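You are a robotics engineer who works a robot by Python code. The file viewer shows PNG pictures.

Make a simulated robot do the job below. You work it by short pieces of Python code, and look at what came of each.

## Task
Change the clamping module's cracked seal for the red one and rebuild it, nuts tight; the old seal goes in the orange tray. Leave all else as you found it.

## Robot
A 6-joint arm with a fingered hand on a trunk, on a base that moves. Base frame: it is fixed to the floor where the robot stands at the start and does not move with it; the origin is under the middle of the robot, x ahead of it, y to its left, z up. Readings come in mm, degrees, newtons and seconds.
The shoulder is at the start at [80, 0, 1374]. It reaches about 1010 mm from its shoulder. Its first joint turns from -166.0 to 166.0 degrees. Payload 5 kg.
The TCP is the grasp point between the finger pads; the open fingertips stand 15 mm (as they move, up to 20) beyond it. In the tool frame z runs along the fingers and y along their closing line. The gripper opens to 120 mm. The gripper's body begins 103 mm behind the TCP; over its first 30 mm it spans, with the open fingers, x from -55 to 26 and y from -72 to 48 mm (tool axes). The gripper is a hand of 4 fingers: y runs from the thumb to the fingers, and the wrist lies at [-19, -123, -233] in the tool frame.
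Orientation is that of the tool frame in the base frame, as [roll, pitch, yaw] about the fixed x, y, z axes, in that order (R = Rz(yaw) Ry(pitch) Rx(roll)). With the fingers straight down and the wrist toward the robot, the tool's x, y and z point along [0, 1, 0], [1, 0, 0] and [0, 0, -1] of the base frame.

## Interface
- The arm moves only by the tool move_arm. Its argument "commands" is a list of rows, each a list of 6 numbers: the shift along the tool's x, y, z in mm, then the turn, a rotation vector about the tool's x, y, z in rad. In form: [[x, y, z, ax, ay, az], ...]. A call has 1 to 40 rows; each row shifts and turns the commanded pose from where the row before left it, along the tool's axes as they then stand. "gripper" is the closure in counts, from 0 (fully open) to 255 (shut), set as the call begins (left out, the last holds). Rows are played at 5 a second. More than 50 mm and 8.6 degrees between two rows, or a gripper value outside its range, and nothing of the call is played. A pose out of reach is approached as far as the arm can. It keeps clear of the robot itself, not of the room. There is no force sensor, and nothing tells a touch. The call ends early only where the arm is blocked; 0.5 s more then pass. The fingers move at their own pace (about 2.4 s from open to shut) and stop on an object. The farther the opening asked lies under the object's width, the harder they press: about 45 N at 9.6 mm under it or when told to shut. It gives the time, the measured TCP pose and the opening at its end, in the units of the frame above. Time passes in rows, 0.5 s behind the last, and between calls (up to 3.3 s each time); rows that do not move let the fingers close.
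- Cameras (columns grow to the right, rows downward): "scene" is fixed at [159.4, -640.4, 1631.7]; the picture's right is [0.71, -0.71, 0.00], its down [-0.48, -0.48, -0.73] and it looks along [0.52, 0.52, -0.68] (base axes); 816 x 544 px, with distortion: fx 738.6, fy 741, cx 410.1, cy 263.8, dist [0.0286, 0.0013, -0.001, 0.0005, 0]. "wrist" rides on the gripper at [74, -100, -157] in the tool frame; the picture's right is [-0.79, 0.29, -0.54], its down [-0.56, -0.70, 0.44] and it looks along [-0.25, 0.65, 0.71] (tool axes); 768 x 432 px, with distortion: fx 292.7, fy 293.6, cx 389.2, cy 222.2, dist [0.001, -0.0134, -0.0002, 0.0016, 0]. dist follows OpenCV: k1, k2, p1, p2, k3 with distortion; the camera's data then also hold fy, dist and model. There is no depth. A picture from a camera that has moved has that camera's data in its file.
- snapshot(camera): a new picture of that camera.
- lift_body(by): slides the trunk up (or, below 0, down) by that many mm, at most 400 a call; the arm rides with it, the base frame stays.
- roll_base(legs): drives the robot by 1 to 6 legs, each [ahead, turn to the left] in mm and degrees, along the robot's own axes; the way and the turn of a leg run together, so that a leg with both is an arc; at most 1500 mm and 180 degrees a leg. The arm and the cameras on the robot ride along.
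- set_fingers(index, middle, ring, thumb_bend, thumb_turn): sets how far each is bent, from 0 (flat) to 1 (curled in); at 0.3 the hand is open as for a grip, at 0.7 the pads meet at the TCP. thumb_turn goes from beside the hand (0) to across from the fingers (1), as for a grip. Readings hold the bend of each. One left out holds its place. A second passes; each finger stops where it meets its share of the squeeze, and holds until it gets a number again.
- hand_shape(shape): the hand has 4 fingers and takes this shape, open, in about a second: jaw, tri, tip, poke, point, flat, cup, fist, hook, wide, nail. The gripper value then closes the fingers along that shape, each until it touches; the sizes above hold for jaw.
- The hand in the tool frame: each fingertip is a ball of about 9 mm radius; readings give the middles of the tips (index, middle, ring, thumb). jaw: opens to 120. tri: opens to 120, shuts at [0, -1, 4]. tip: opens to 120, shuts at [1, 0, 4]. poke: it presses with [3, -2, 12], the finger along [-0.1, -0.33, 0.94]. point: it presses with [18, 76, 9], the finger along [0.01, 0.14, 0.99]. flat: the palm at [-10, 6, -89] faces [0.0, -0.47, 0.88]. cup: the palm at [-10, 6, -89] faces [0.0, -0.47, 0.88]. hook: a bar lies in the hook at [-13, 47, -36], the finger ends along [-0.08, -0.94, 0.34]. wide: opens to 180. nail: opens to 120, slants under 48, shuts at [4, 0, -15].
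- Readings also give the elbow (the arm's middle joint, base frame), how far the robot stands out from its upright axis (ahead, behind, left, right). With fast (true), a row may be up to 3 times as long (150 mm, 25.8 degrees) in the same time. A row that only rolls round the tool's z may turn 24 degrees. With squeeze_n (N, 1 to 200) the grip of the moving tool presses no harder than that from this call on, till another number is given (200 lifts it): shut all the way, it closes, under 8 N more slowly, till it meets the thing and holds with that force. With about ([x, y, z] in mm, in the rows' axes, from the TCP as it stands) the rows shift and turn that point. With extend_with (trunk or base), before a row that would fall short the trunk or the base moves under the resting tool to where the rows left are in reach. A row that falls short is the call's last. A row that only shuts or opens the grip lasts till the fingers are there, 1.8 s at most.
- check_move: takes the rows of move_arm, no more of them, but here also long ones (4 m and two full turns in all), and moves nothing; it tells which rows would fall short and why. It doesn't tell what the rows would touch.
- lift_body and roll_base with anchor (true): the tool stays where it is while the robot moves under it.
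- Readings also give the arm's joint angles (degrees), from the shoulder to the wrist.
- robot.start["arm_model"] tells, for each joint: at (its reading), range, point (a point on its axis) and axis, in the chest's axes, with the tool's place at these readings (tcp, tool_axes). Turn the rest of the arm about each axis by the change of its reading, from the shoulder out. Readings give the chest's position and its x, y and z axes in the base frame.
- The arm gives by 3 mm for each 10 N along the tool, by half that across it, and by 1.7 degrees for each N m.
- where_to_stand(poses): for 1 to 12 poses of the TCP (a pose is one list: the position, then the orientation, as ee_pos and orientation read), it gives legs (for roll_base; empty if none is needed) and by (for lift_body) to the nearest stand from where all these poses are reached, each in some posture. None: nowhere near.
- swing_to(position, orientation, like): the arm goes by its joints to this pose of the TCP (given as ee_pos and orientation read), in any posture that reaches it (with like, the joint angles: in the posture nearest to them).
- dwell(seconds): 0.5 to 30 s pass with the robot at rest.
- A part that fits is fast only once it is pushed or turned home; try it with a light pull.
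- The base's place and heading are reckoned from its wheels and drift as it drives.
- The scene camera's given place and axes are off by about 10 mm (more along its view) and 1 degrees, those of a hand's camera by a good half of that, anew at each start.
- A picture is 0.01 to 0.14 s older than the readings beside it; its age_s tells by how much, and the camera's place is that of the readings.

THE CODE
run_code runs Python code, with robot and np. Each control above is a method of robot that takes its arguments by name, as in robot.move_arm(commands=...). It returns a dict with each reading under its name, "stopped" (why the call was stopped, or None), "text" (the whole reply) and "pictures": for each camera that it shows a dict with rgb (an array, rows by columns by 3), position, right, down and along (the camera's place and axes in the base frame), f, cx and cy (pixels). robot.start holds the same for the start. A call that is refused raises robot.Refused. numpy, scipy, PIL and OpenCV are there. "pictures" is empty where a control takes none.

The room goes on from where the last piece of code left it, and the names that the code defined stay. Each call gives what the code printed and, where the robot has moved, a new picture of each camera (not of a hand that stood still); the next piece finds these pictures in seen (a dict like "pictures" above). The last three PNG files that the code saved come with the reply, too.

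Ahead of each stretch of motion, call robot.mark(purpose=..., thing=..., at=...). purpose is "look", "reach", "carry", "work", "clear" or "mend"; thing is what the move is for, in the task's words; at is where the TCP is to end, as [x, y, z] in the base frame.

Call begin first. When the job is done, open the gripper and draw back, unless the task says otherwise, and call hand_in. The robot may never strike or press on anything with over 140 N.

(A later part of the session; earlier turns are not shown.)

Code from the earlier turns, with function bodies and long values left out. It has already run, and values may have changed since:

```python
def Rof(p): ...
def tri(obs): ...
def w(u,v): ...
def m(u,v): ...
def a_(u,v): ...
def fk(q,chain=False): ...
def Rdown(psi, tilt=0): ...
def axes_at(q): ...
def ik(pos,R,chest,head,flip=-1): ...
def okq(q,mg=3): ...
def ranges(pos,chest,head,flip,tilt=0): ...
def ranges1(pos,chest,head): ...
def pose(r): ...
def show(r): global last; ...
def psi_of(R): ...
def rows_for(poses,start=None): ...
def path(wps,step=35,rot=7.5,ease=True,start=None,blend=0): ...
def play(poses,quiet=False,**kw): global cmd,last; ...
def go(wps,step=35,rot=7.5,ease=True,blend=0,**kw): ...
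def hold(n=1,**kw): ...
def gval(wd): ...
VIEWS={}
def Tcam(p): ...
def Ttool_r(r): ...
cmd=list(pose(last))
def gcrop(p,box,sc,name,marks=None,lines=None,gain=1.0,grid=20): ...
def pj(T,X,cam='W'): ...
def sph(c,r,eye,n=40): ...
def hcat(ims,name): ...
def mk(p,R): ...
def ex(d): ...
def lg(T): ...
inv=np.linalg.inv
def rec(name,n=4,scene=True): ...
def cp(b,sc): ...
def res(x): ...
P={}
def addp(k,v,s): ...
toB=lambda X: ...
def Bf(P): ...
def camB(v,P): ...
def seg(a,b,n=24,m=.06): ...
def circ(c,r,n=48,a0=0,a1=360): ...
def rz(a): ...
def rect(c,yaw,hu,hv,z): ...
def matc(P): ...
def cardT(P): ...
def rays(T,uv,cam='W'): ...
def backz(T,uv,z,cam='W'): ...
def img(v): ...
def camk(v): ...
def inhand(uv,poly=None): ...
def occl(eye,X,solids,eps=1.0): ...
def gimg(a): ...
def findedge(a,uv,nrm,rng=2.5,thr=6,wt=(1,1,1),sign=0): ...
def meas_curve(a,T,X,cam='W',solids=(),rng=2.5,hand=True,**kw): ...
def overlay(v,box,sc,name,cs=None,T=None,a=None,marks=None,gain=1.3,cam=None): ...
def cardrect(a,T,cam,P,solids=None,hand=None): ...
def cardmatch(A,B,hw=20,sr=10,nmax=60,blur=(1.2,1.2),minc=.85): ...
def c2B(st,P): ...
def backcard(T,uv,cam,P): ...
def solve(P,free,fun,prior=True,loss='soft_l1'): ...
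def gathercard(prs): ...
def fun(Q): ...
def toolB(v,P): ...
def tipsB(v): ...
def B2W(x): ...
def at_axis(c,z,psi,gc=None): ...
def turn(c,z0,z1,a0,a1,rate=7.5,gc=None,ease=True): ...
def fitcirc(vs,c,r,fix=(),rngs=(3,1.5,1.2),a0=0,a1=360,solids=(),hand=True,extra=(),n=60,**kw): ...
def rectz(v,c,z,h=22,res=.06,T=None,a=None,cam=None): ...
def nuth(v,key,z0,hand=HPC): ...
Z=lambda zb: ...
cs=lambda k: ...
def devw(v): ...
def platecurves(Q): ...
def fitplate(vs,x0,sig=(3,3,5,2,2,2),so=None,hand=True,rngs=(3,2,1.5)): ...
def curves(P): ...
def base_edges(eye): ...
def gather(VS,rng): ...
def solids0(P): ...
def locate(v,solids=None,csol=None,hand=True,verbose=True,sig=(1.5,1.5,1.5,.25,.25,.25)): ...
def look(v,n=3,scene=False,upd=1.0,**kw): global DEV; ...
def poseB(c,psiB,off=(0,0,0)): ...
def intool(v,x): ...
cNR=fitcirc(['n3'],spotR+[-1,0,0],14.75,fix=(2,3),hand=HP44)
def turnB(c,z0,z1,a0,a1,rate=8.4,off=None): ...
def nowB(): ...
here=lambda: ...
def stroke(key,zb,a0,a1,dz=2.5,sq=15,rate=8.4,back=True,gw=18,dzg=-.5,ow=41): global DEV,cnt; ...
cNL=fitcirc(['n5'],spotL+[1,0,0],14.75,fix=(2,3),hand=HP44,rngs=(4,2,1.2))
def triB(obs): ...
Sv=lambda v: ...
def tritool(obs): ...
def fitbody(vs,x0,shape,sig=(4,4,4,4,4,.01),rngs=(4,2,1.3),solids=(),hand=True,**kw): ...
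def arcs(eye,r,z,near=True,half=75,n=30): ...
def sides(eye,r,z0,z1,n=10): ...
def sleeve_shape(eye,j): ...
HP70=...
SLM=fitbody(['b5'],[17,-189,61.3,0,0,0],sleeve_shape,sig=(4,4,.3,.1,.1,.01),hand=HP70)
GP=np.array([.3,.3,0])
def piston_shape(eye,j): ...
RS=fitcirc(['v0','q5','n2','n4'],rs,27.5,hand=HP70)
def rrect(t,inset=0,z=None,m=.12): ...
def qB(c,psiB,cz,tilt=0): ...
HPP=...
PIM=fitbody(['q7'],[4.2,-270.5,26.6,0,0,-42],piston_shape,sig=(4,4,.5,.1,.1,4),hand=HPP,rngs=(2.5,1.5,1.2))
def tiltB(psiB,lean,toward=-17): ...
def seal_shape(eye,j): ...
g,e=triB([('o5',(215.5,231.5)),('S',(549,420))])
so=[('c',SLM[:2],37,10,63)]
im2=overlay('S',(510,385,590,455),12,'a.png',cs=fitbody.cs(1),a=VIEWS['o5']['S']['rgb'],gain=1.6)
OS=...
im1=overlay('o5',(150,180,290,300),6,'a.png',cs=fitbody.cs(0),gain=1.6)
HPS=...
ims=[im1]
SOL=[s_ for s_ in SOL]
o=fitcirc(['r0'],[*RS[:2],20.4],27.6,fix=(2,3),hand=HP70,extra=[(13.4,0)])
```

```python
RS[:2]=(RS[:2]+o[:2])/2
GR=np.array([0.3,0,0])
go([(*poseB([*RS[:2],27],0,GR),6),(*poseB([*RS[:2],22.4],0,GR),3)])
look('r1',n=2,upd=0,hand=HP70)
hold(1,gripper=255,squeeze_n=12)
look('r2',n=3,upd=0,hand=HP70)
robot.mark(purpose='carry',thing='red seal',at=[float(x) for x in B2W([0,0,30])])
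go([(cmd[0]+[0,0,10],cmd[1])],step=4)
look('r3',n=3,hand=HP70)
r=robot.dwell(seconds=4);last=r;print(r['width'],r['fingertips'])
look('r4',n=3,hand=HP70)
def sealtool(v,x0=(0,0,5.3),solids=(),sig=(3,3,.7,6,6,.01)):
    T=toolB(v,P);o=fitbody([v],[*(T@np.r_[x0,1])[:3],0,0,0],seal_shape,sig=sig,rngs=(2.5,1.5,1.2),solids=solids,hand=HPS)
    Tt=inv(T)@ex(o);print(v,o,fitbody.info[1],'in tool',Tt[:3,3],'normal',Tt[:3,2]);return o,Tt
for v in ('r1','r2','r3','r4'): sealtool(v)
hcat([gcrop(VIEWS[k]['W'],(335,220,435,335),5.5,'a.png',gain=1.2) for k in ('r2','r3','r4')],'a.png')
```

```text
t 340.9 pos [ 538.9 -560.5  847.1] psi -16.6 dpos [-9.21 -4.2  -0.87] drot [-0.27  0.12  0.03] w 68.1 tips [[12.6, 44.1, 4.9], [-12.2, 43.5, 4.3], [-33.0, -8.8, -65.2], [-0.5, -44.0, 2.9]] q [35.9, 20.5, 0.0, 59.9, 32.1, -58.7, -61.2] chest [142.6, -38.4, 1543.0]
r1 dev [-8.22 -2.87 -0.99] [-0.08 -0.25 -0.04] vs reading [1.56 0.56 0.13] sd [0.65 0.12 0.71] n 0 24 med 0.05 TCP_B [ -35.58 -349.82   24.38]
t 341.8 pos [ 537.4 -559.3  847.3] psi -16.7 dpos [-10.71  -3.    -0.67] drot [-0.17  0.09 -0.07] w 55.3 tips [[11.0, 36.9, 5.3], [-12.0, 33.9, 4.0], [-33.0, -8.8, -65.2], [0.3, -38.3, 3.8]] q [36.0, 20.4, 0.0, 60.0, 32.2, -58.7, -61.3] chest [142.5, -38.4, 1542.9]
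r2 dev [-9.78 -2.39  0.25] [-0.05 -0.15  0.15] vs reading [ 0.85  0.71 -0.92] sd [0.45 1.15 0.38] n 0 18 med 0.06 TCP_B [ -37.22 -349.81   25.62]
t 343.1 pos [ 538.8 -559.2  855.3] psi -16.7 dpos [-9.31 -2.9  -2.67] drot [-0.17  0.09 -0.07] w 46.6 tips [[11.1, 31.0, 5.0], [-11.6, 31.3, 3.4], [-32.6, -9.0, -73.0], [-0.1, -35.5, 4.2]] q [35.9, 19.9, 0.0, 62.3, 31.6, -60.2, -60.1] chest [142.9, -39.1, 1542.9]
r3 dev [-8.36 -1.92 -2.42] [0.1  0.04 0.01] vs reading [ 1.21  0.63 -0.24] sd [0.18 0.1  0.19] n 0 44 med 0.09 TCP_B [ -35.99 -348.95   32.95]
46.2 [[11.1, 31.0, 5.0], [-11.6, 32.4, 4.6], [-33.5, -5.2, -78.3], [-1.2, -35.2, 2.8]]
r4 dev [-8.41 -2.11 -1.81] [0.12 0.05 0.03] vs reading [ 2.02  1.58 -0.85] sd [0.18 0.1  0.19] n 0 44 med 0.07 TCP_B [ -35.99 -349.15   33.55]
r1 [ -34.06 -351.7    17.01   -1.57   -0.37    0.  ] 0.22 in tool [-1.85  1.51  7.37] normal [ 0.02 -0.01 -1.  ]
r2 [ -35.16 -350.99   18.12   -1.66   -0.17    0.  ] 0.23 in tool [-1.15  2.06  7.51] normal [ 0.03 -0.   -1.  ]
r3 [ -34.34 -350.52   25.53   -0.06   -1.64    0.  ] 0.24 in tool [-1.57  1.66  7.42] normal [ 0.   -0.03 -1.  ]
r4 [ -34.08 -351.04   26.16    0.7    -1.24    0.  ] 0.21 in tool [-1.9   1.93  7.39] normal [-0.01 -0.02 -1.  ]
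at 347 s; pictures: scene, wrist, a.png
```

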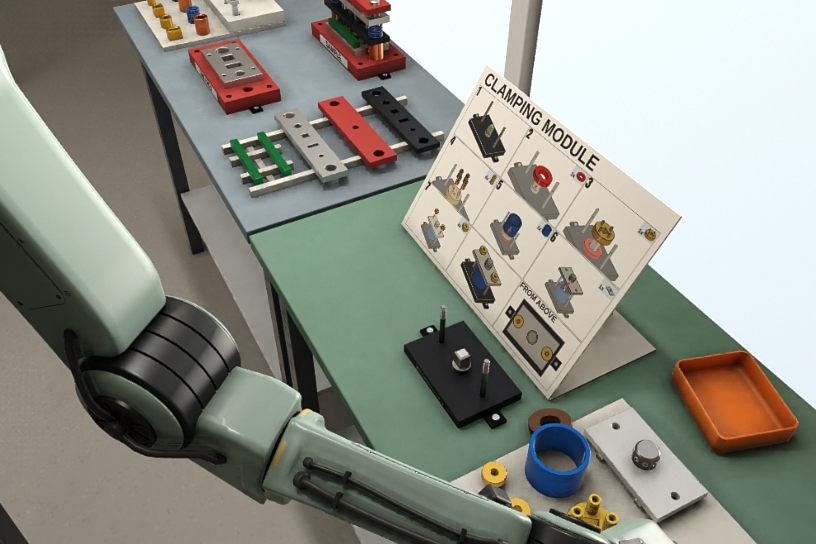

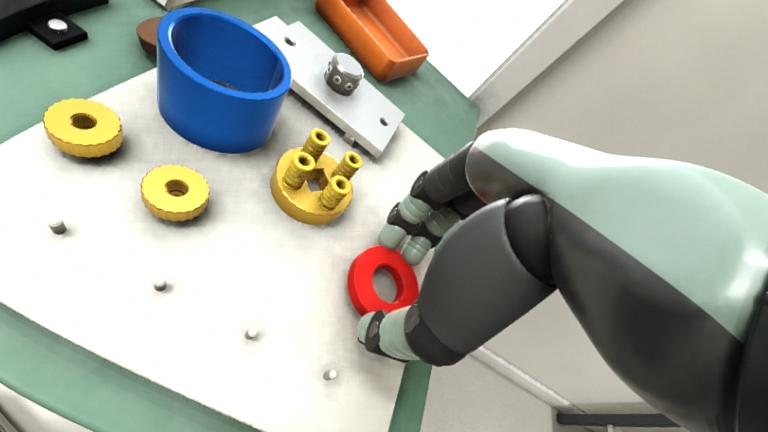

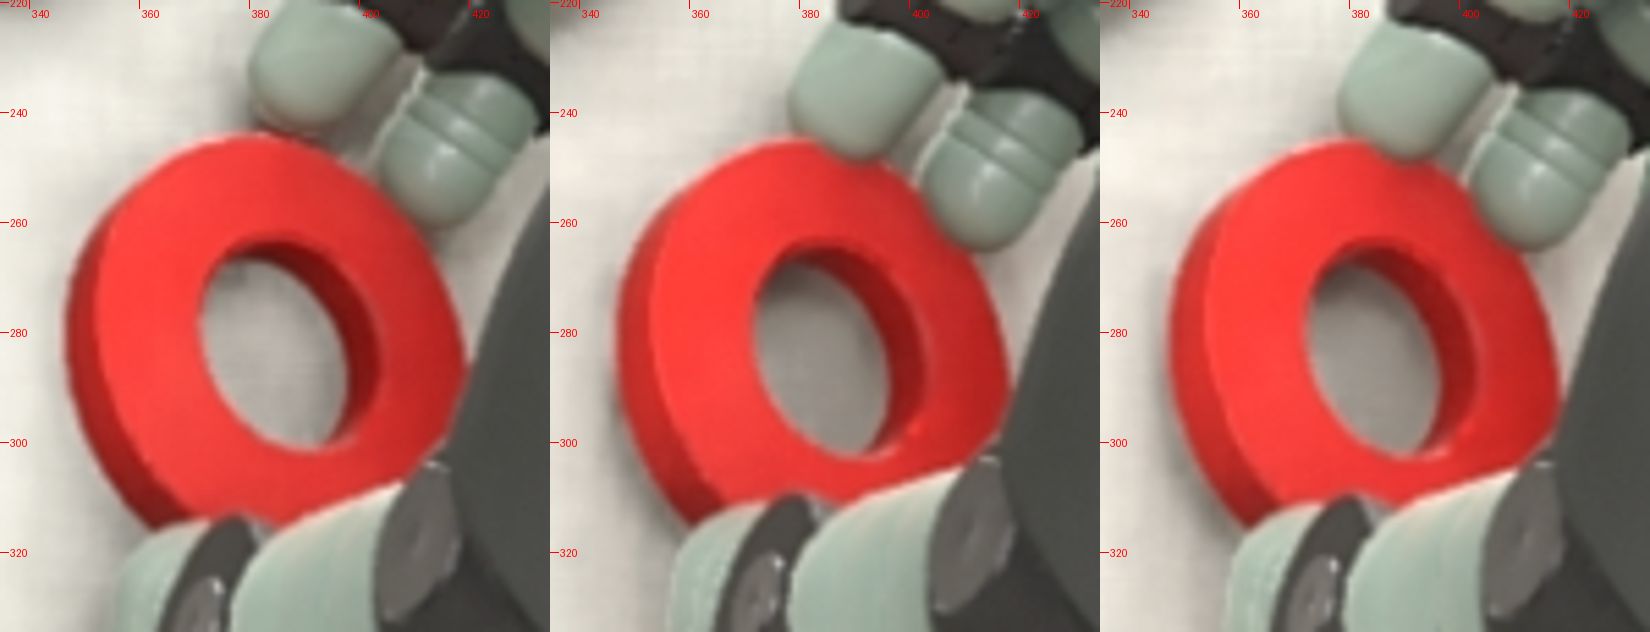

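```python
rs_in=np.array([-.7,.1,5.2])
p_,_=nowB()
go([(*poseB(p_+[0,0,20],0),9),(*poseB(p_+[0,4,50],0),16),poseB([-32,-290,100],4,rs_in),poseB([-12,-110,112],28,rs_in),(*poseB([0,-6,112],40,rs_in),18),(*poseB([0,0,98],42,rs_in),10),(*poseB([0,0,61],42,rs_in),9)],step=24,rot=5,blend=.9)
SOL=[('b',(113,-237),42,72,18,30),('c',(0,0),30,15,66),('c',cNL,17,10,27),('c',cNR,17,10,27),('c',(0,53.6),6,15,88),('c',(0,-53.6),6,15,88),('c',SLM[:2],38,10,63),('c',PIM[:2],31,10,52),('c',OS[:2],30,0,28)]
look('r5',n=4,scene=True)
o,Tt=sealtool('r5')
hcat([gcrop(VIEWS[k]['W'],(325,220,435,335),7,'a.png',gain=1.2) for k in ('r4','r5')],'a.png')
gcrop(VIEWS['r5']['S'],(410,300,520,410),8,'b.png',gain=1.5)
```

```text
t 352.8 pos [ 674.  -235.8  887.2] psi 25.1 dpos [-8.13 -4.34 -3.32] drot [ 0.17  0.03 -0.27] w 45.4 tips [[11.1, 31.0, 5.0], [-11.6, 32.4, 4.6], [-33.5, -5.2, -78.3], [0.0, -35.2, 4.2]] q [2.0, 6.2, 0.0, 86.6, 32.1, -73.6, -61.2] chest [143.1, -39.0, 1542.9]
r5 dev [-9.45 -3.66 -2.84] [-0.21  0.26  0.28] vs reading [ 1.18 -0.9  -0.48] sd [0.06 0.06 0.13] n 69 62 med 0.06 TCP_B [-1.1  -1.32 65.17]
r5 [-0.33 -1.68 59.87  3.78  0.76 -0.  ] 0.16 in tool [-0.8   0.32  5.3 ] normal [-0.05 -0.03 -1.  ]
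at 353 s; pictures: scene, wrist, a.png, b.png
```

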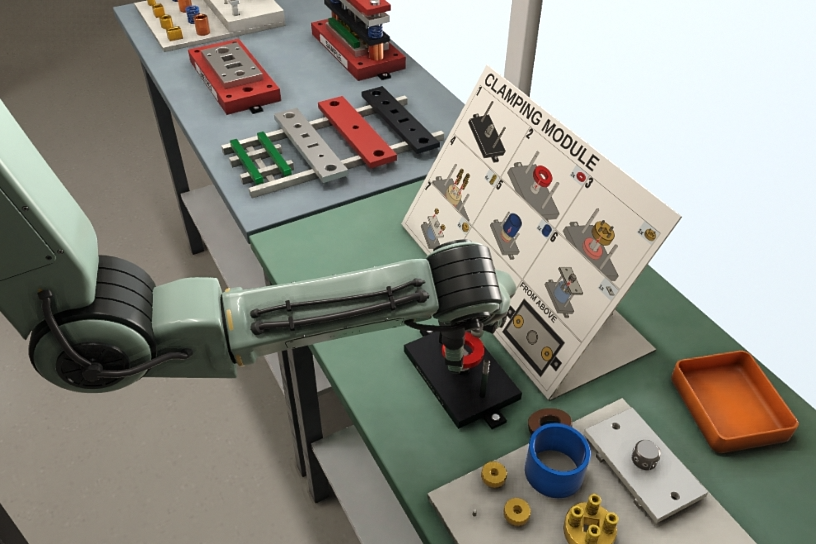

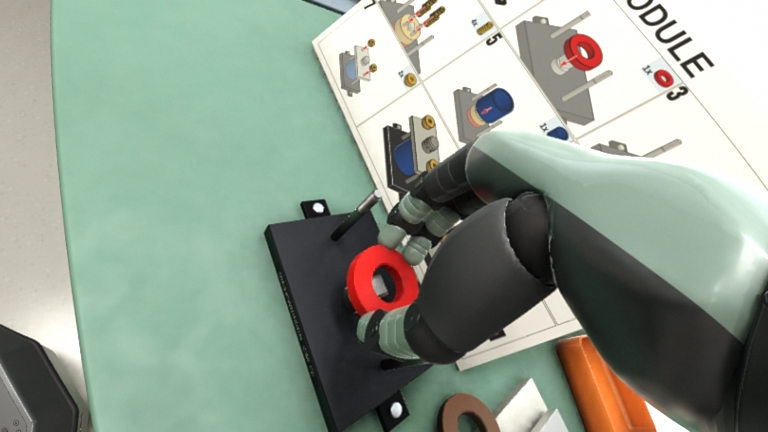

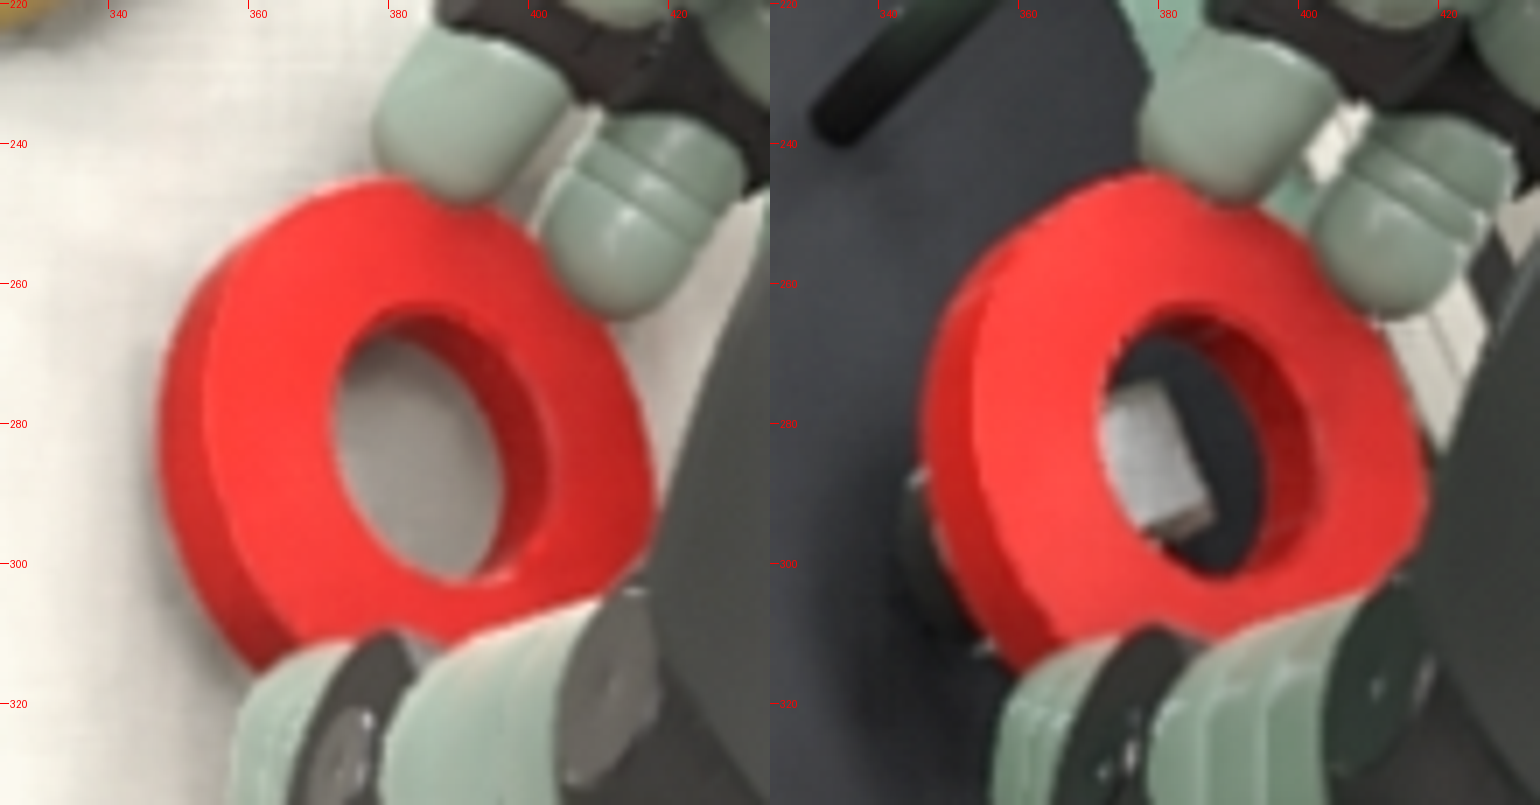

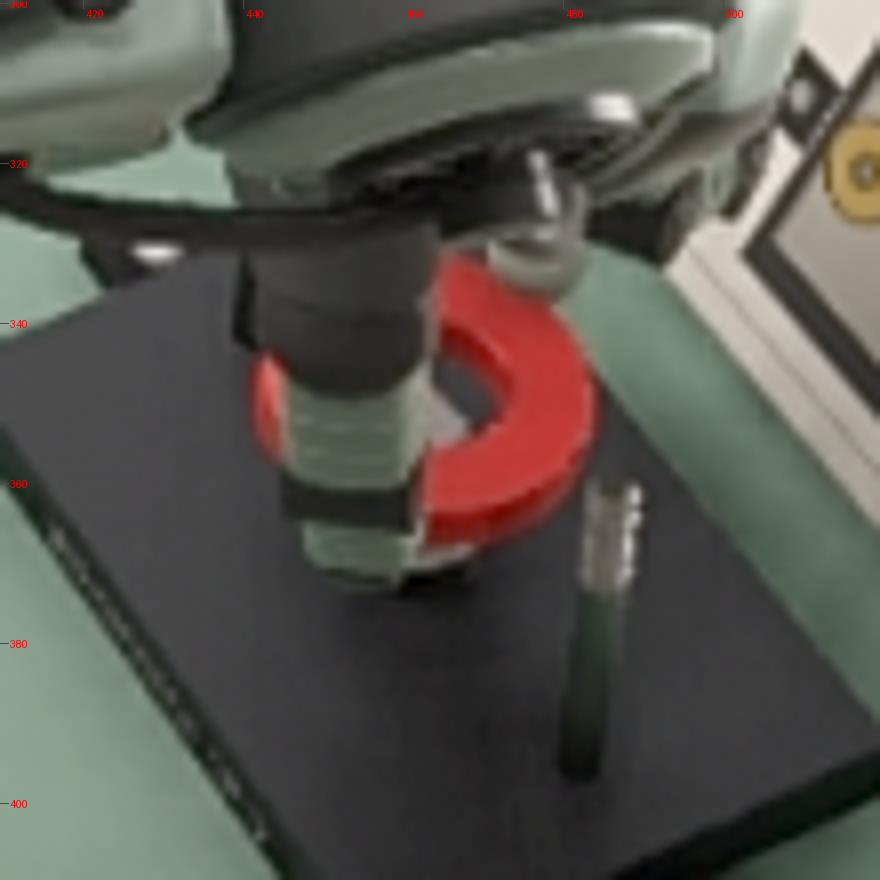

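```python
SMASK=[None]
_mc=meas_curve
def meas_curve(a,T,X,cam='W',solids=(),rng=2.5,hand=True,**kw):
    i,q,n=_mc(a,T,X,cam,solids,rng,hand,**kw)
    if cam=='S' and SMASK[0] is not None and len(i):
        k=~inhand(q,np.array(SMASK[0],np.float32));return i[k],q[k],n[k]
    return i,q,n
def seal2(v,smask,x0=(-.7,.2,5.3),solids=()):
    SMASK[0]=smask;T=toolB(v,P)
    o=fitbody([v,Sv(v)],[*(T@np.r_[x0,1])[:3],2,0,0],lambda e,j:[circ([0,0,0],27.5,60),circ([0,0,0],13.4,30),arcs(e,27.4,-9.7,half=70),arcs(e,13.2,-9.7,near=False,half=40,n=10)],sig=(3,3,3,6,6,.01),rngs=(2.5,1.5,1.2),solids=solids,hand=HPS)
    SMASK[0]=None;Tt=inv(T)@ex(o);print(v,o,fitbody.info,'in tool',Tt[:3,3],'normal',Tt[:3,2]);return o,Tt
o,Tt=seal2('r5',[[430,300],[500,300],[484,339],[466,339],[464,372],[444,372],[443,345],[430,340]])
hcat([overlay('r5',(325,220,435,335),7,'a.png',cs=fitbody.cs(0)),overlay('S',(430,320,500,385),12,'a.png',cs=fitbody.cs(1),a=VIEWS['r5']['S']['rgb'])],'a.png')
```

```text
r5 [-0.29 -1.66 59.38  4.17  0.66  0.  ] ([20, 22, 21, 10, 22, 13, 13, 4], 0.25, array([0.13, 0.07, 0.19, 0.39, 0.21, 0.01])) in tool [-0.81  0.36  5.79] normal [-0.06 -0.04 -1.  ]
at 353 s; pictures: a.png
```

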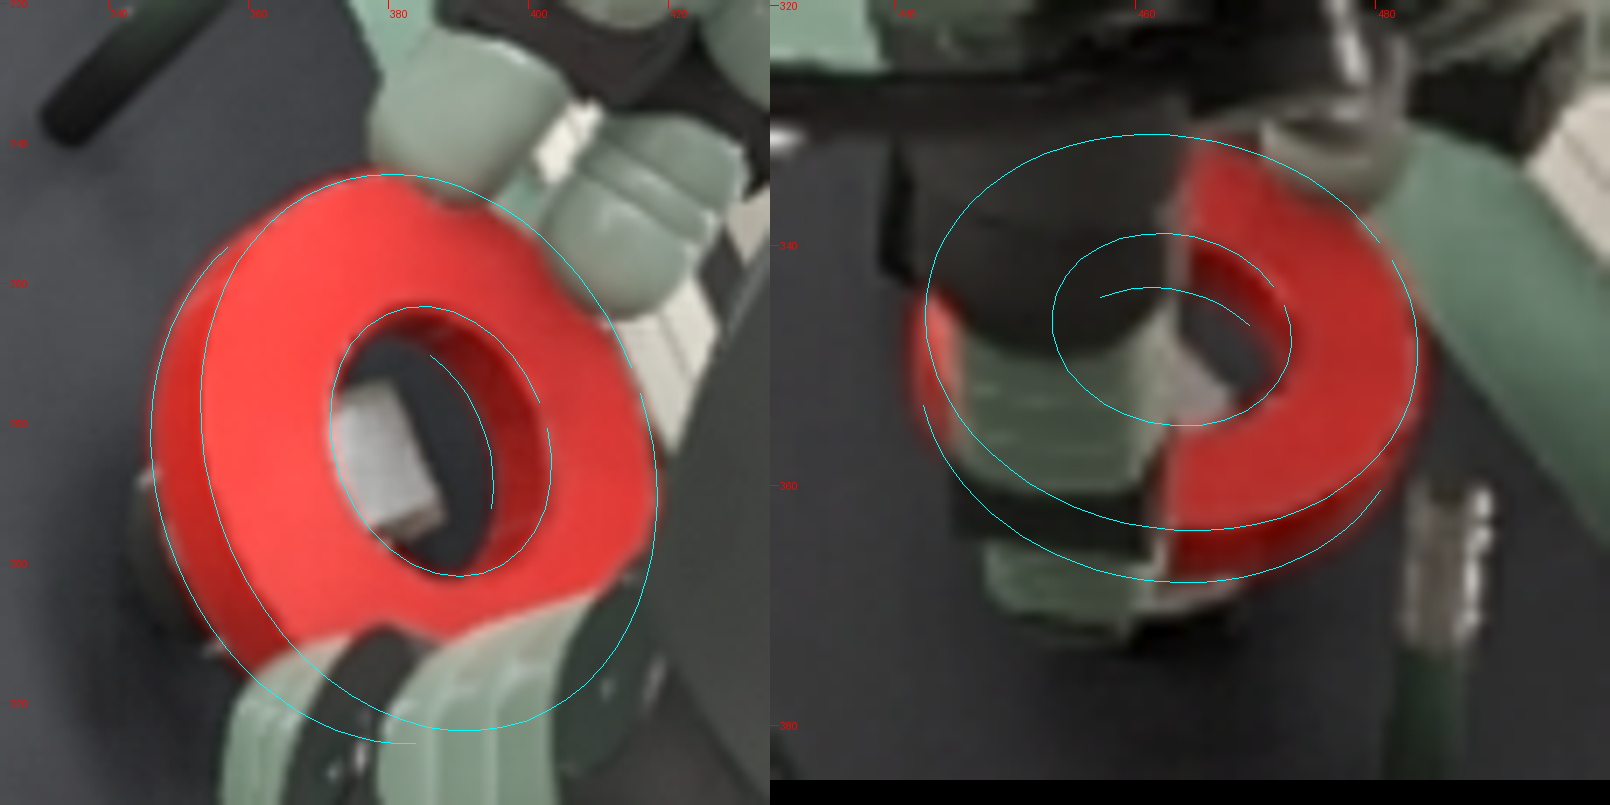

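```python
def poseObj(To,Tt,v):
    T=Bf(P)@To@inv(Tt)@inv(ex(P['d'+v]));return T[:3,3],T[:3,:3]
Tt=inv(toolB('r5',P))@ex([-.3,-1.6,59.6,3.4,.5,0])
go([(*poseObj(ex([0,0,57.5,0,0,0]),Tt,'r5'),1.5),(*poseObj(ex([0,0,37,0,0,0]),Tt,'r5'),5)],rot=2)
look('r6',n=4,scene=True)
o,Tt=seal2('r6',[[430,300],[500,300],[484,349],[466,349],[464,382],[444,382],[443,355],[430,350]],solids=[('b',(0,0),8.5,8.5,38,47)])
hcat([overlay('r6',(325,220,435,335),7,'a.png',cs=fitbody.cs(0)),overlay('S',(430,325,500,390),12,'a.png',cs=fitbody.cs(1),a=VIEWS['r6']['S']['rgb'])],'a.png')
```

```text
t 354.8 pos [ 673.9 -233.4  863.5] psi 25.2 dpos [-9.03 -3.88 -4.09] drot [-0.17  0.19 -0.14] w 45.4 tips [[11.1, 31.0, 5.0], [-11.6, 32.4, 4.6], [-33.5, -5.2, -78.3], [0.0, -35.2, 4.2]] q [-0.3, 5.8, 0.0, 84.2, 28.5, -68.8, -61.5] chest [143.0, -38.9, 1542.9]
r6 dev [-8.32 -4.23 -2.73] [ 0.08 -0.02  0.27] vs reading [-0.68  0.45 -1.34] sd [0.06 0.06 0.11] n 69 59 med 0.07 TCP_B [ 0.38  0.54 42.35]
r6 [ 1.49 -0.06 36.17  0.31  1.    0.  ] ([22, 21, 21, 23, 9, 13], 0.12, array([0.13, 0.07, 0.19, 0.43, 0.29, 0.01])) in tool [-0.88  0.64  6.21] normal [-0.07 -0.02 -1.  ]
at 355 s; pictures: scene, wrist, a.png
```

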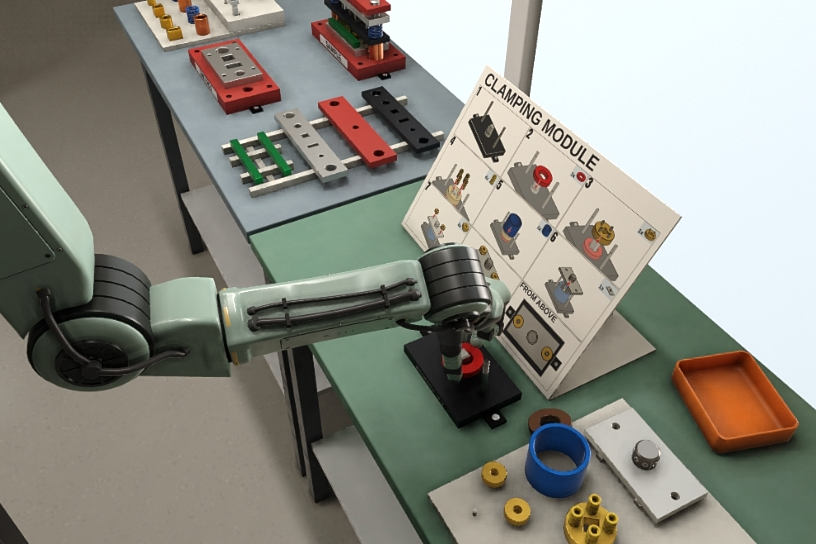

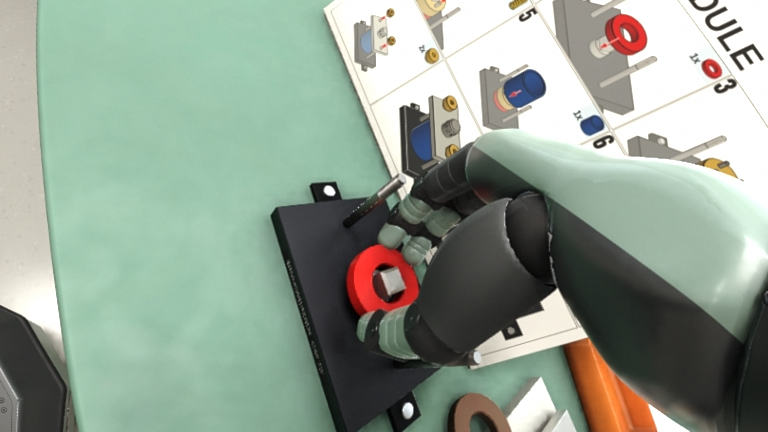

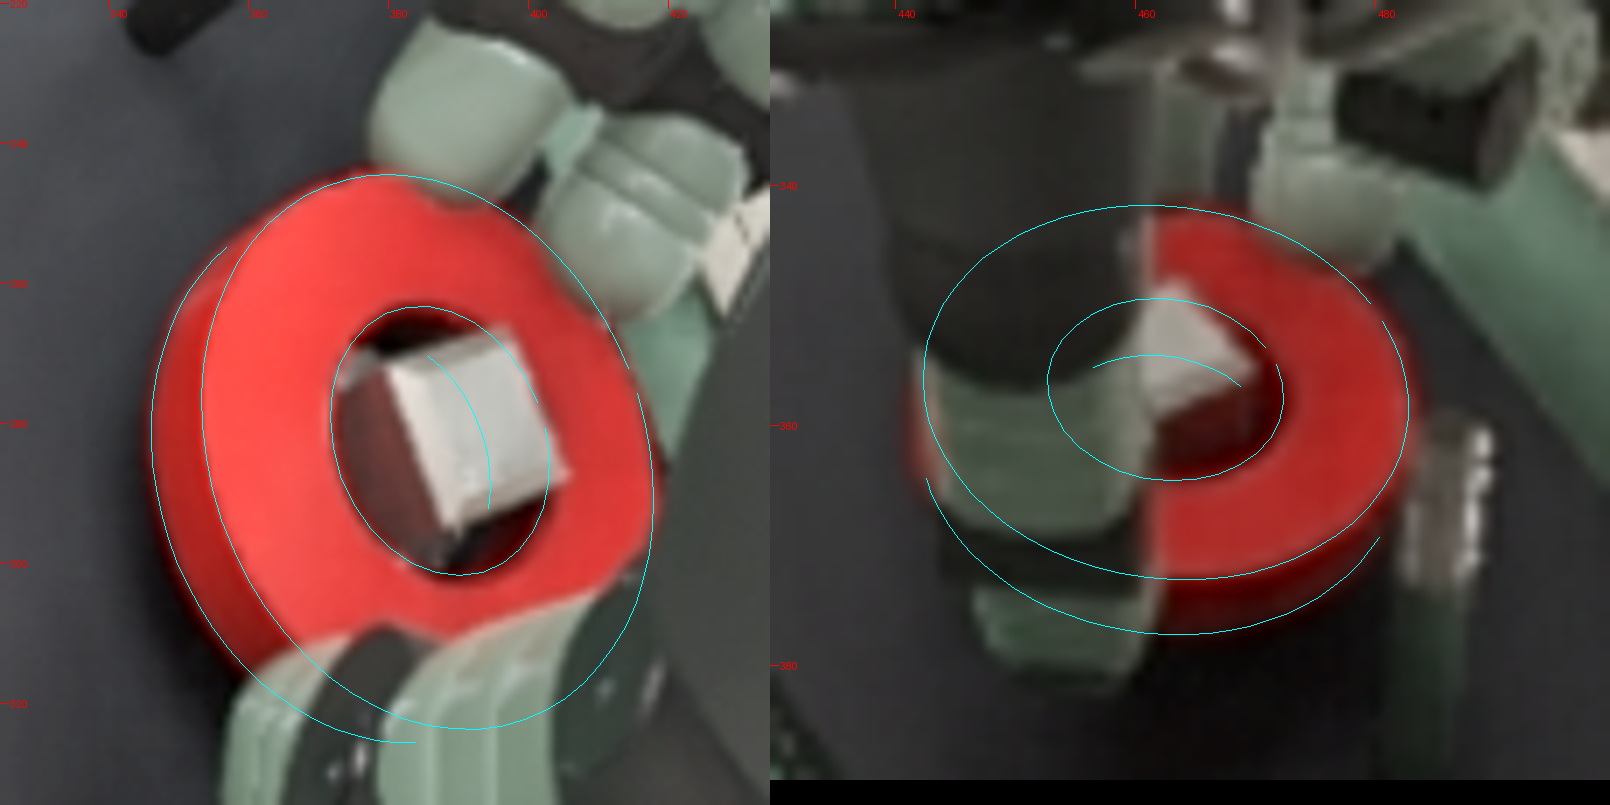

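```python
dB=lambda d:Bf(P)[:3,:3]@np.array(d,float)
go([(cmd[0]+dB([-1.2,.05,-.3]),cmd[1],1.2),(cmd[0]+dB([-1.2,.05,-12.6]),cmd[1],2.5)])
look('r7',n=4,scene=True,upd=0)
o,Tt=seal2('r7',[[430,300],[500,300],[484,355],[466,355],[464,388],[444,388],[443,360],[430,355]],solids=[('b',(0,0),8.5,8.5,26,47)])
hcat([overlay('r7',(325,220,435,335),7,'a.png',cs=fitbody.cs(0)),overlay('S',(430,325,500,390),12,'a.png',cs=fitbody.cs(1),a=VIEWS['r7']['S']['rgb'])],'a.png')
```

```text
t 356.4 pos [ 674.6 -233.6  852.9] psi 25.1 dpos [-7.18 -4.48 -2.09] drot [ 0.01  0.05 -0.23] w 45.3 tips [[11.1, 31.0, 5.0], [-12.8, 31.7, 4.3], [-33.5, -5.2, -78.3], [0.0, -35.2, 4.2]] q [-0.1, 5.8, 0.0, 82.0, 29.2, -67.0, -62.7] chest [142.5, -38.6, 1543.0]
r7 dev [-8.26 -4.27 -1.33] [-0.04  0.01  0.29] vs reading [ 0.62 -0.91 -0.76] sd [0.06 0.06 0.1 ] n 69 62 med 0.09 TCP_B [-0.76  0.57 31.15]
r7 [ 0.84  0.13 23.99 -0.05  0.2  -0.  ] ([21, 11, 21, 22, 8, 3], 0.16, array([0.16, 0.08, 0.26, 0.51, 0.43, 0.01])) in tool [-1.04  1.13  7.19] normal [-0.05 -0.03 -1.  ]
at 356 s; pictures: scene, wrist, a.png
```

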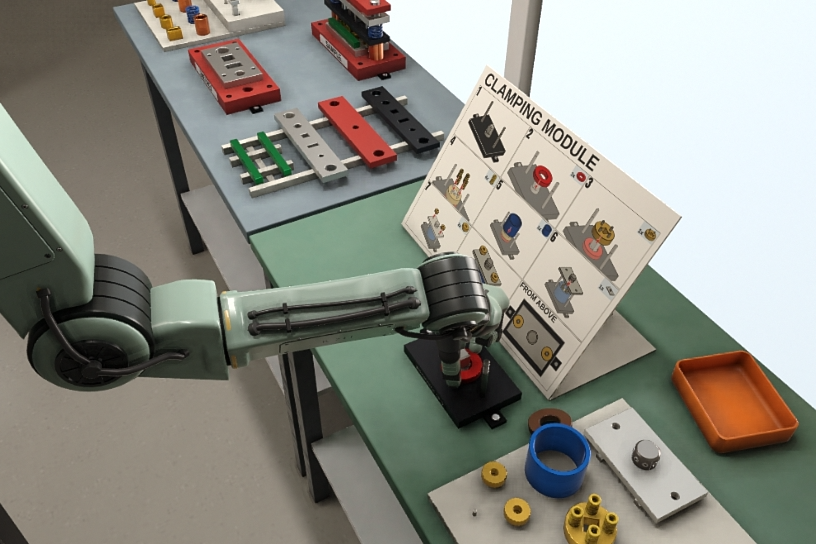

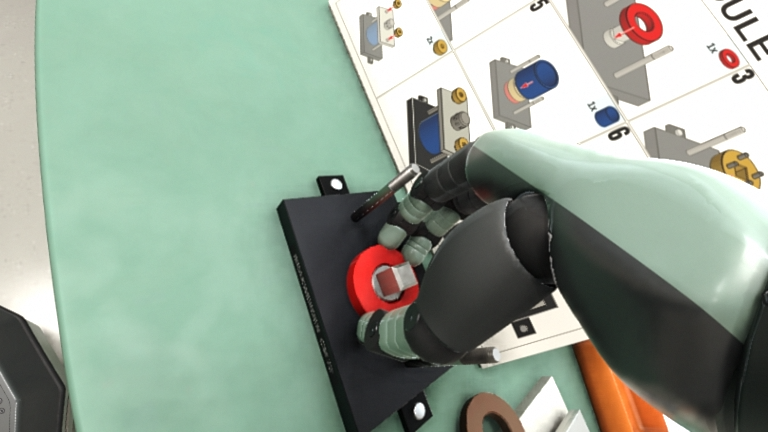

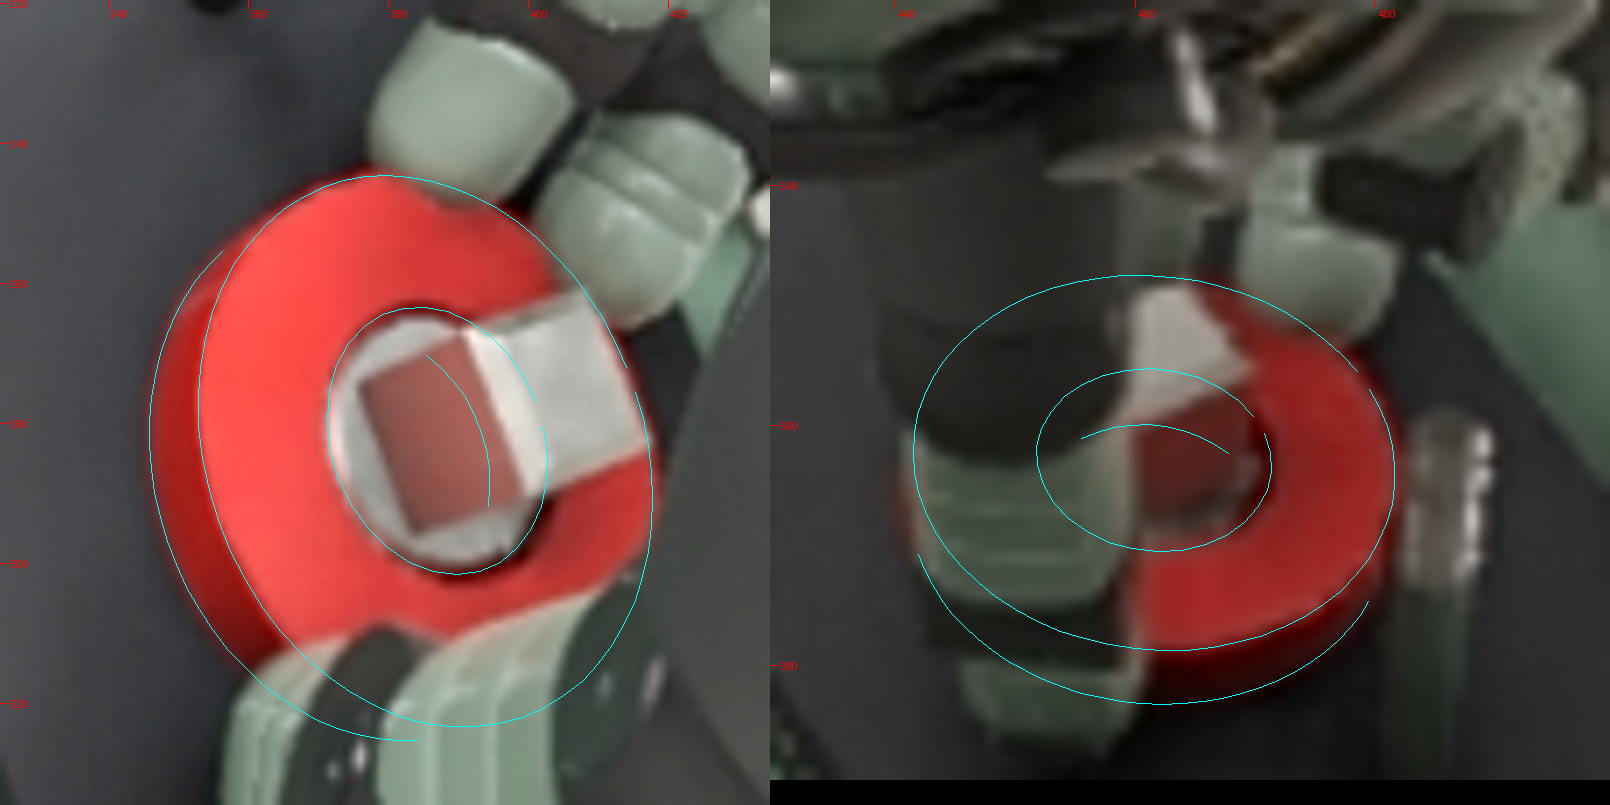

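```python
robot.mark(purpose='clear',thing='red seal',at=[float(x) for x in B2W([0,0,105])])
play([(cmd[0].copy(),cmd[1].copy())],gripper=gval(74))
look('r8',n=3,scene=True)
o,_=seal2('r8',[[430,300],[500,300],[484,355],[466,355],[464,395],[444,395],[443,360],[430,355]],solids=[('b',(0,0),8.5,8.5,26,47)])
robot.mark(purpose='reach',thing='brass spring seat',at=[float(x) for x in B2W([*PIM[:2],26])])
GP=np.array([.8,.2,0])
go([(*poseB([0,0,50],42,GP),10),(*poseB([0,0,100],42,GP),20),poseB([0,-25,120],38,GP),poseB([4,-210,112],8,GP),(*poseB([*PIM[:2],90],1,GP),22),(*poseB([*PIM[:2],38],1,GP),14)],blend=.6)
SOL=[('b',(113,-237),42,72,18,30),('c',(0,0),29,15,25),('c',(0,0),12,15,47),('c',cNL,17,10,27),('c',cNR,17,10,27),('c',(0,53.6),6,15,88),('c',(0,-53.6),6,15,88),('c',SLM[:2],38,10,63),('c',PIM[:2],31,10,52),('c',OS[:2],30,0,28)]
look('k0',n=4,scene=True,hand=HP70)
o=fitbody(['k0'],PIM,piston_shape,sig=(4,4,.1,.1,.1,4),hand=HPP,rngs=(2.5,1.5,1.2));print('piston on mat',o,fitbody.info)
overlay('k0',(320,200,460,350),6,'a.png',cs=fitbody.cs())
gcrop(VIEWS['k0']['S'],(410,310,520,420),8,'b.png',gain=1.5)
```

```text
t 358.1 pos [ 672.2 -233.3  851.7] psi 25.0 dpos [-9.58 -4.18 -3.29] drot [ 0.09 -0.13 -0.32] w 78.3 tips [[11.3, 52.0, 5.5], [-10.6, 45.4, 4.9], [-33.3, -8.7, -65.7], [0.3, -47.0, 3.9]] q [0.1, 5.8, 0.0, 82.0, 29.4, -67.0, -63.0] chest [142.5, -38.9, 1542.9]
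r8 dev [-8.82 -5.13 -1.78] [-0.27  0.06  0.31] vs reading [-1.26  0.22 -1.46] sd [0.06 0.06 0.1 ] n 69 60 med 0.06 TCP_B [-1.05 -0.42 30.7 ]
r8 [ 0.36  0.04 23.75  0.72 -1.98 -0.  ] ([21, 9, 20, 23, 8, 8], 0.15, array([0.15, 0.09, 0.24, 0.54, 0.44, 0.01])) in tool [-0.26  1.55  6.93] normal [-0.04 -0.06 -1.  ]
t 362.3 pos [ 600.3 -494.6  858.4] psi -15.6 dpos [-8.76 -3.98 -3.92] drot [0.02 0.04 0.03] w 75.1 tips [[12.0, 46.5, 4.2], [-10.6, 45.4, 4.9], [-33.3, -8.7, -65.7], [0.3, -47.0, 3.9]] q [26.2, 15.5, 0.0, 69.5, 27.4, -58.4, -49.8] chest [143.1, -39.0, 1542.9]
k0 dev [-8.81 -2.7  -2.52] [0.   0.04 0.06] vs reading [ 1.22 -0.4  -1.41] sd [0.09 0.42 0.12] n 9 56 med 0.07 TCP_B [   3.4  -269.46   37.26]
piston on mat [   3.91 -271.06   26.67    0.01    0.11  -40.75] ([25, 21, 3, 24, 22], 0.18, array([0.08, 0.05, 0.09, 0.09, 0.08, 0.18]))
at 362 s; pictures: scene, wrist, a.png, b.png
```

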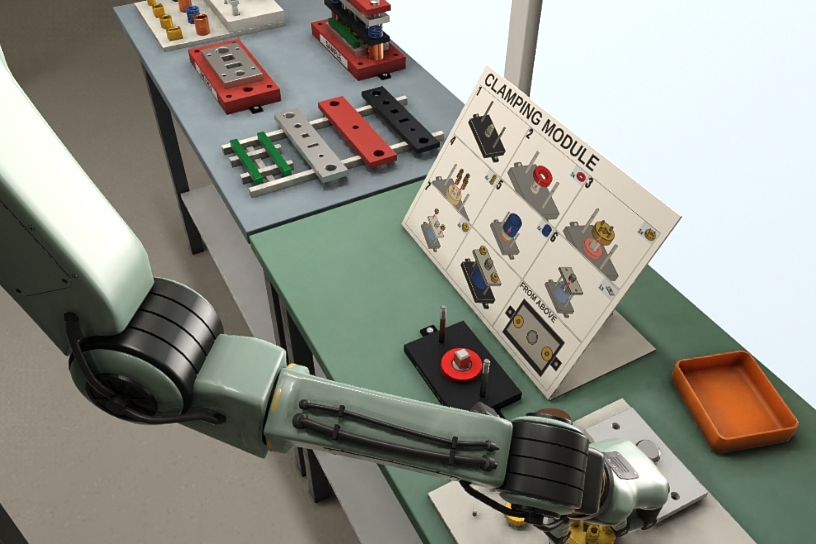

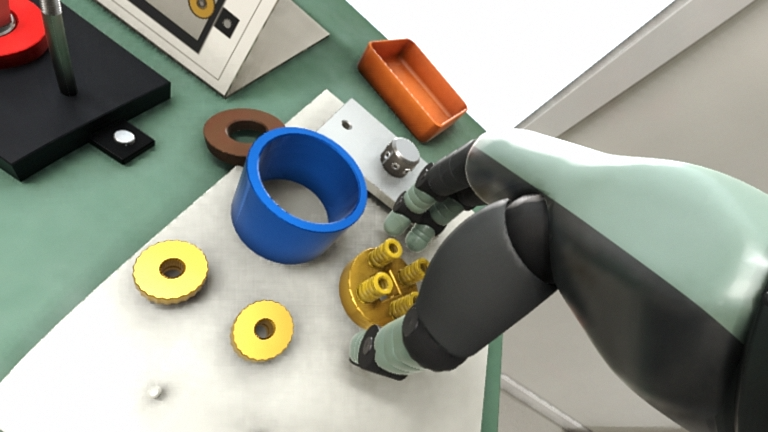

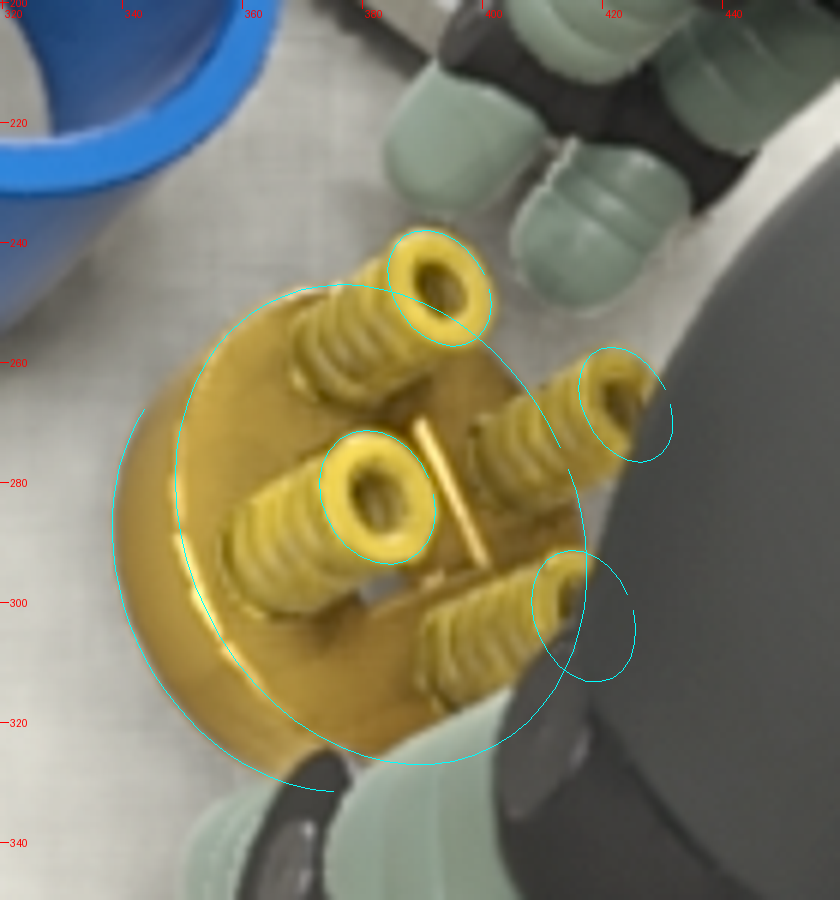

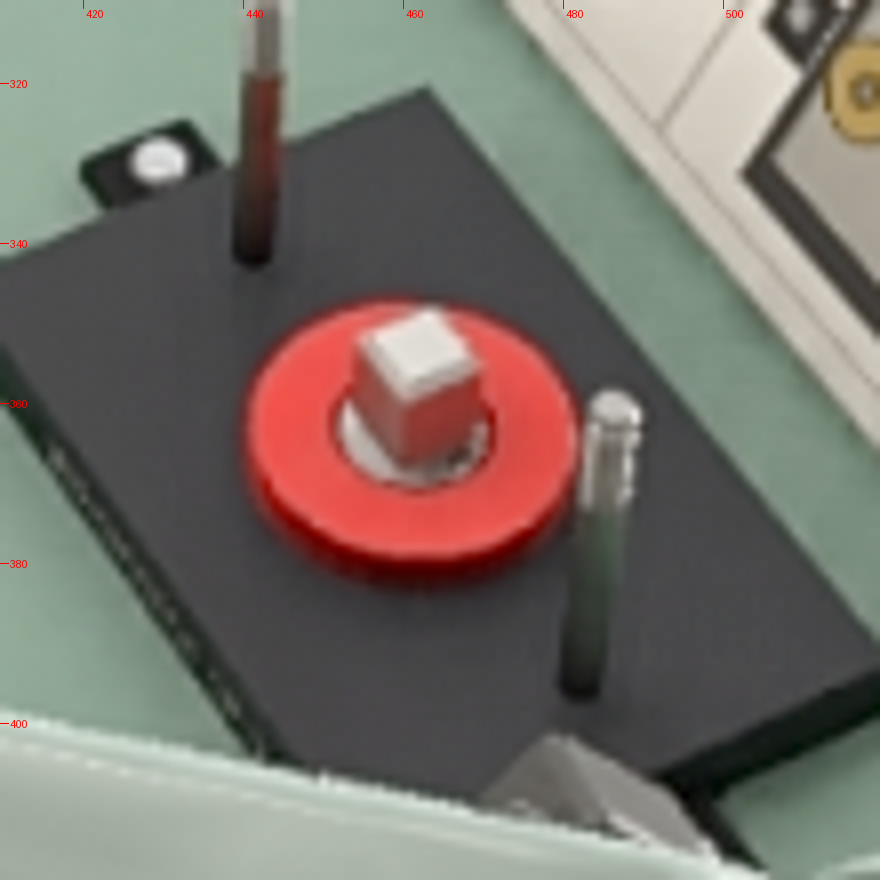

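```python
PIM=o.copy()
go([poseB([*PIM[:2],25.6],1,GP)],step=4.5)
look('k1',n=2,upd=0,hand=HP70)
hold(3,gripper=255,squeeze_n=20)
look('k2',n=3,upd=0,hand=HP70)
robot.mark(purpose='carry',thing='brass spring seat',at=[float(x) for x in B2W([0,0,40])])
go([(cmd[0]+[0,0,9],cmd[1])],step=4)
look('k3',n=3,hand=HP70)
def pist(v,o0,sig=(3,3,3,3,3,4),sc=None,solids=()):
    SMASK[0]=sc
    o=fitbody([v]+([Sv(v)] if sc is not None else []),o0,piston_shape,sig=sig,hand=HPP,rngs=(2.5,1.5,1.2),solids=solids);SMASK[0]=None
    Tt=inv(toolB(v,P))@ex(o);print(v,o,fitbody.info,'in tool',Tt[:3,3],'normal',Tt[:3,2]);return o,Tt
o2,Tt2=pist('k2',PIM,sig=(3,3,.1,.1,.1,4));o3,Tt3=pist('k3',lg(toolB('k3',P)@Tt2))
hcat([gcrop(VIEWS[k]['W'],(325,210,445,340),6.5,'a.png',gain=1.3) for k in ('k2','k3')],'a.png')
```

```text
t 363.4 pos [ 600.3 -497.   846.8] psi -15.6 dpos [-8.37 -3.98 -3.86] drot [-0.08  0.06  0.03] w 75.1 tips [[12.0, 46.5, 4.2], [-10.6, 45.4, 4.9], [-33.3, -8.7, -65.7], [0.3, -47.0, 3.9]] q [26.4, 16.1, 0.0, 66.6, 28.1, -56.5, -51.3] chest [143.0, -39.0, 1542.9]
k1 dev [-8.78 -2.43 -2.5 ] [ 0.09  0.04 -0.01] vs reading [ 1.38 -0.81 -1.36] sd [0.09 0.45 0.11] n 7 51 med 0.08 TCP_B [   3.68 -271.59   25.61]
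t 365.5 pos [ 600.3 -497.2  846.9] psi -15.7 dpos [-8.37 -4.18 -3.76] drot [-0.11 -0.03 -0.07] w 48.7 tips [[11.4, 33.2, 5.3], [-11.8, 32.0, 5.4], [-33.1, -6.9, -74.3], [0.0, -36.1, 3.1]] q [26.4, 16.0, 0.0, 66.6, 28.2, -56.4, -51.3] chest [143.0, -39.1, 1542.9]
k2 dev [-9.12 -2.57 -2.35] [-0.12  0.    0.11] vs reading [ 1.35 -1.16 -1.41] sd [0.09 0.45 0.11] n 6 51 med 0.08 TCP_B [   3.39 -271.83   25.76]
t 366.7 pos [ 599.3 -497.   855.8] psi -15.6 dpos [-9.37 -3.98 -3.86] drot [-0.08  0.06  0.03] w 48.1 tips [[11.4, 33.2, 5.3], [-11.8, 32.0, 5.4], [-33.5, -5.4, -78.3], [0.0, -36.1, 3.1]] q [26.4, 15.7, 0.0, 68.8, 27.6, -58.0, -50.3] chest [142.5, -39.0, 1542.7]
k3 dev [-9.02 -2.32 -2.63] [0.06 0.01 0.04] vs reading [ 1.7  -0.11 -1.23] sd [0.09 0.46 0.12] n 6 53 med 0.09 TCP_B [   3.41 -271.56   34.49]
k2 [   4.02 -270.92   26.67   -0.01    0.12  -40.11] ([23, 21, 3, 8, 21], 0.22, array([0.08, 0.06, 0.09, 0.09, 0.08, 0.23])) in tool [ 0.91  0.64 -0.9 ] normal [-0.  0. -1.]
k3 [   3.9  -271.11   34.58   -0.82    1.33  -39.76] ([22, 21, 4, 10, 21], 0.18, array([0.24, 0.1 , 0.37, 0.24, 0.15, 0.22])) in tool [ 0.43  0.5  -0.1 ] normal [ 0.01  0.03 -1.  ]
at 367 s; pictures: scene, wrist, a.png
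```

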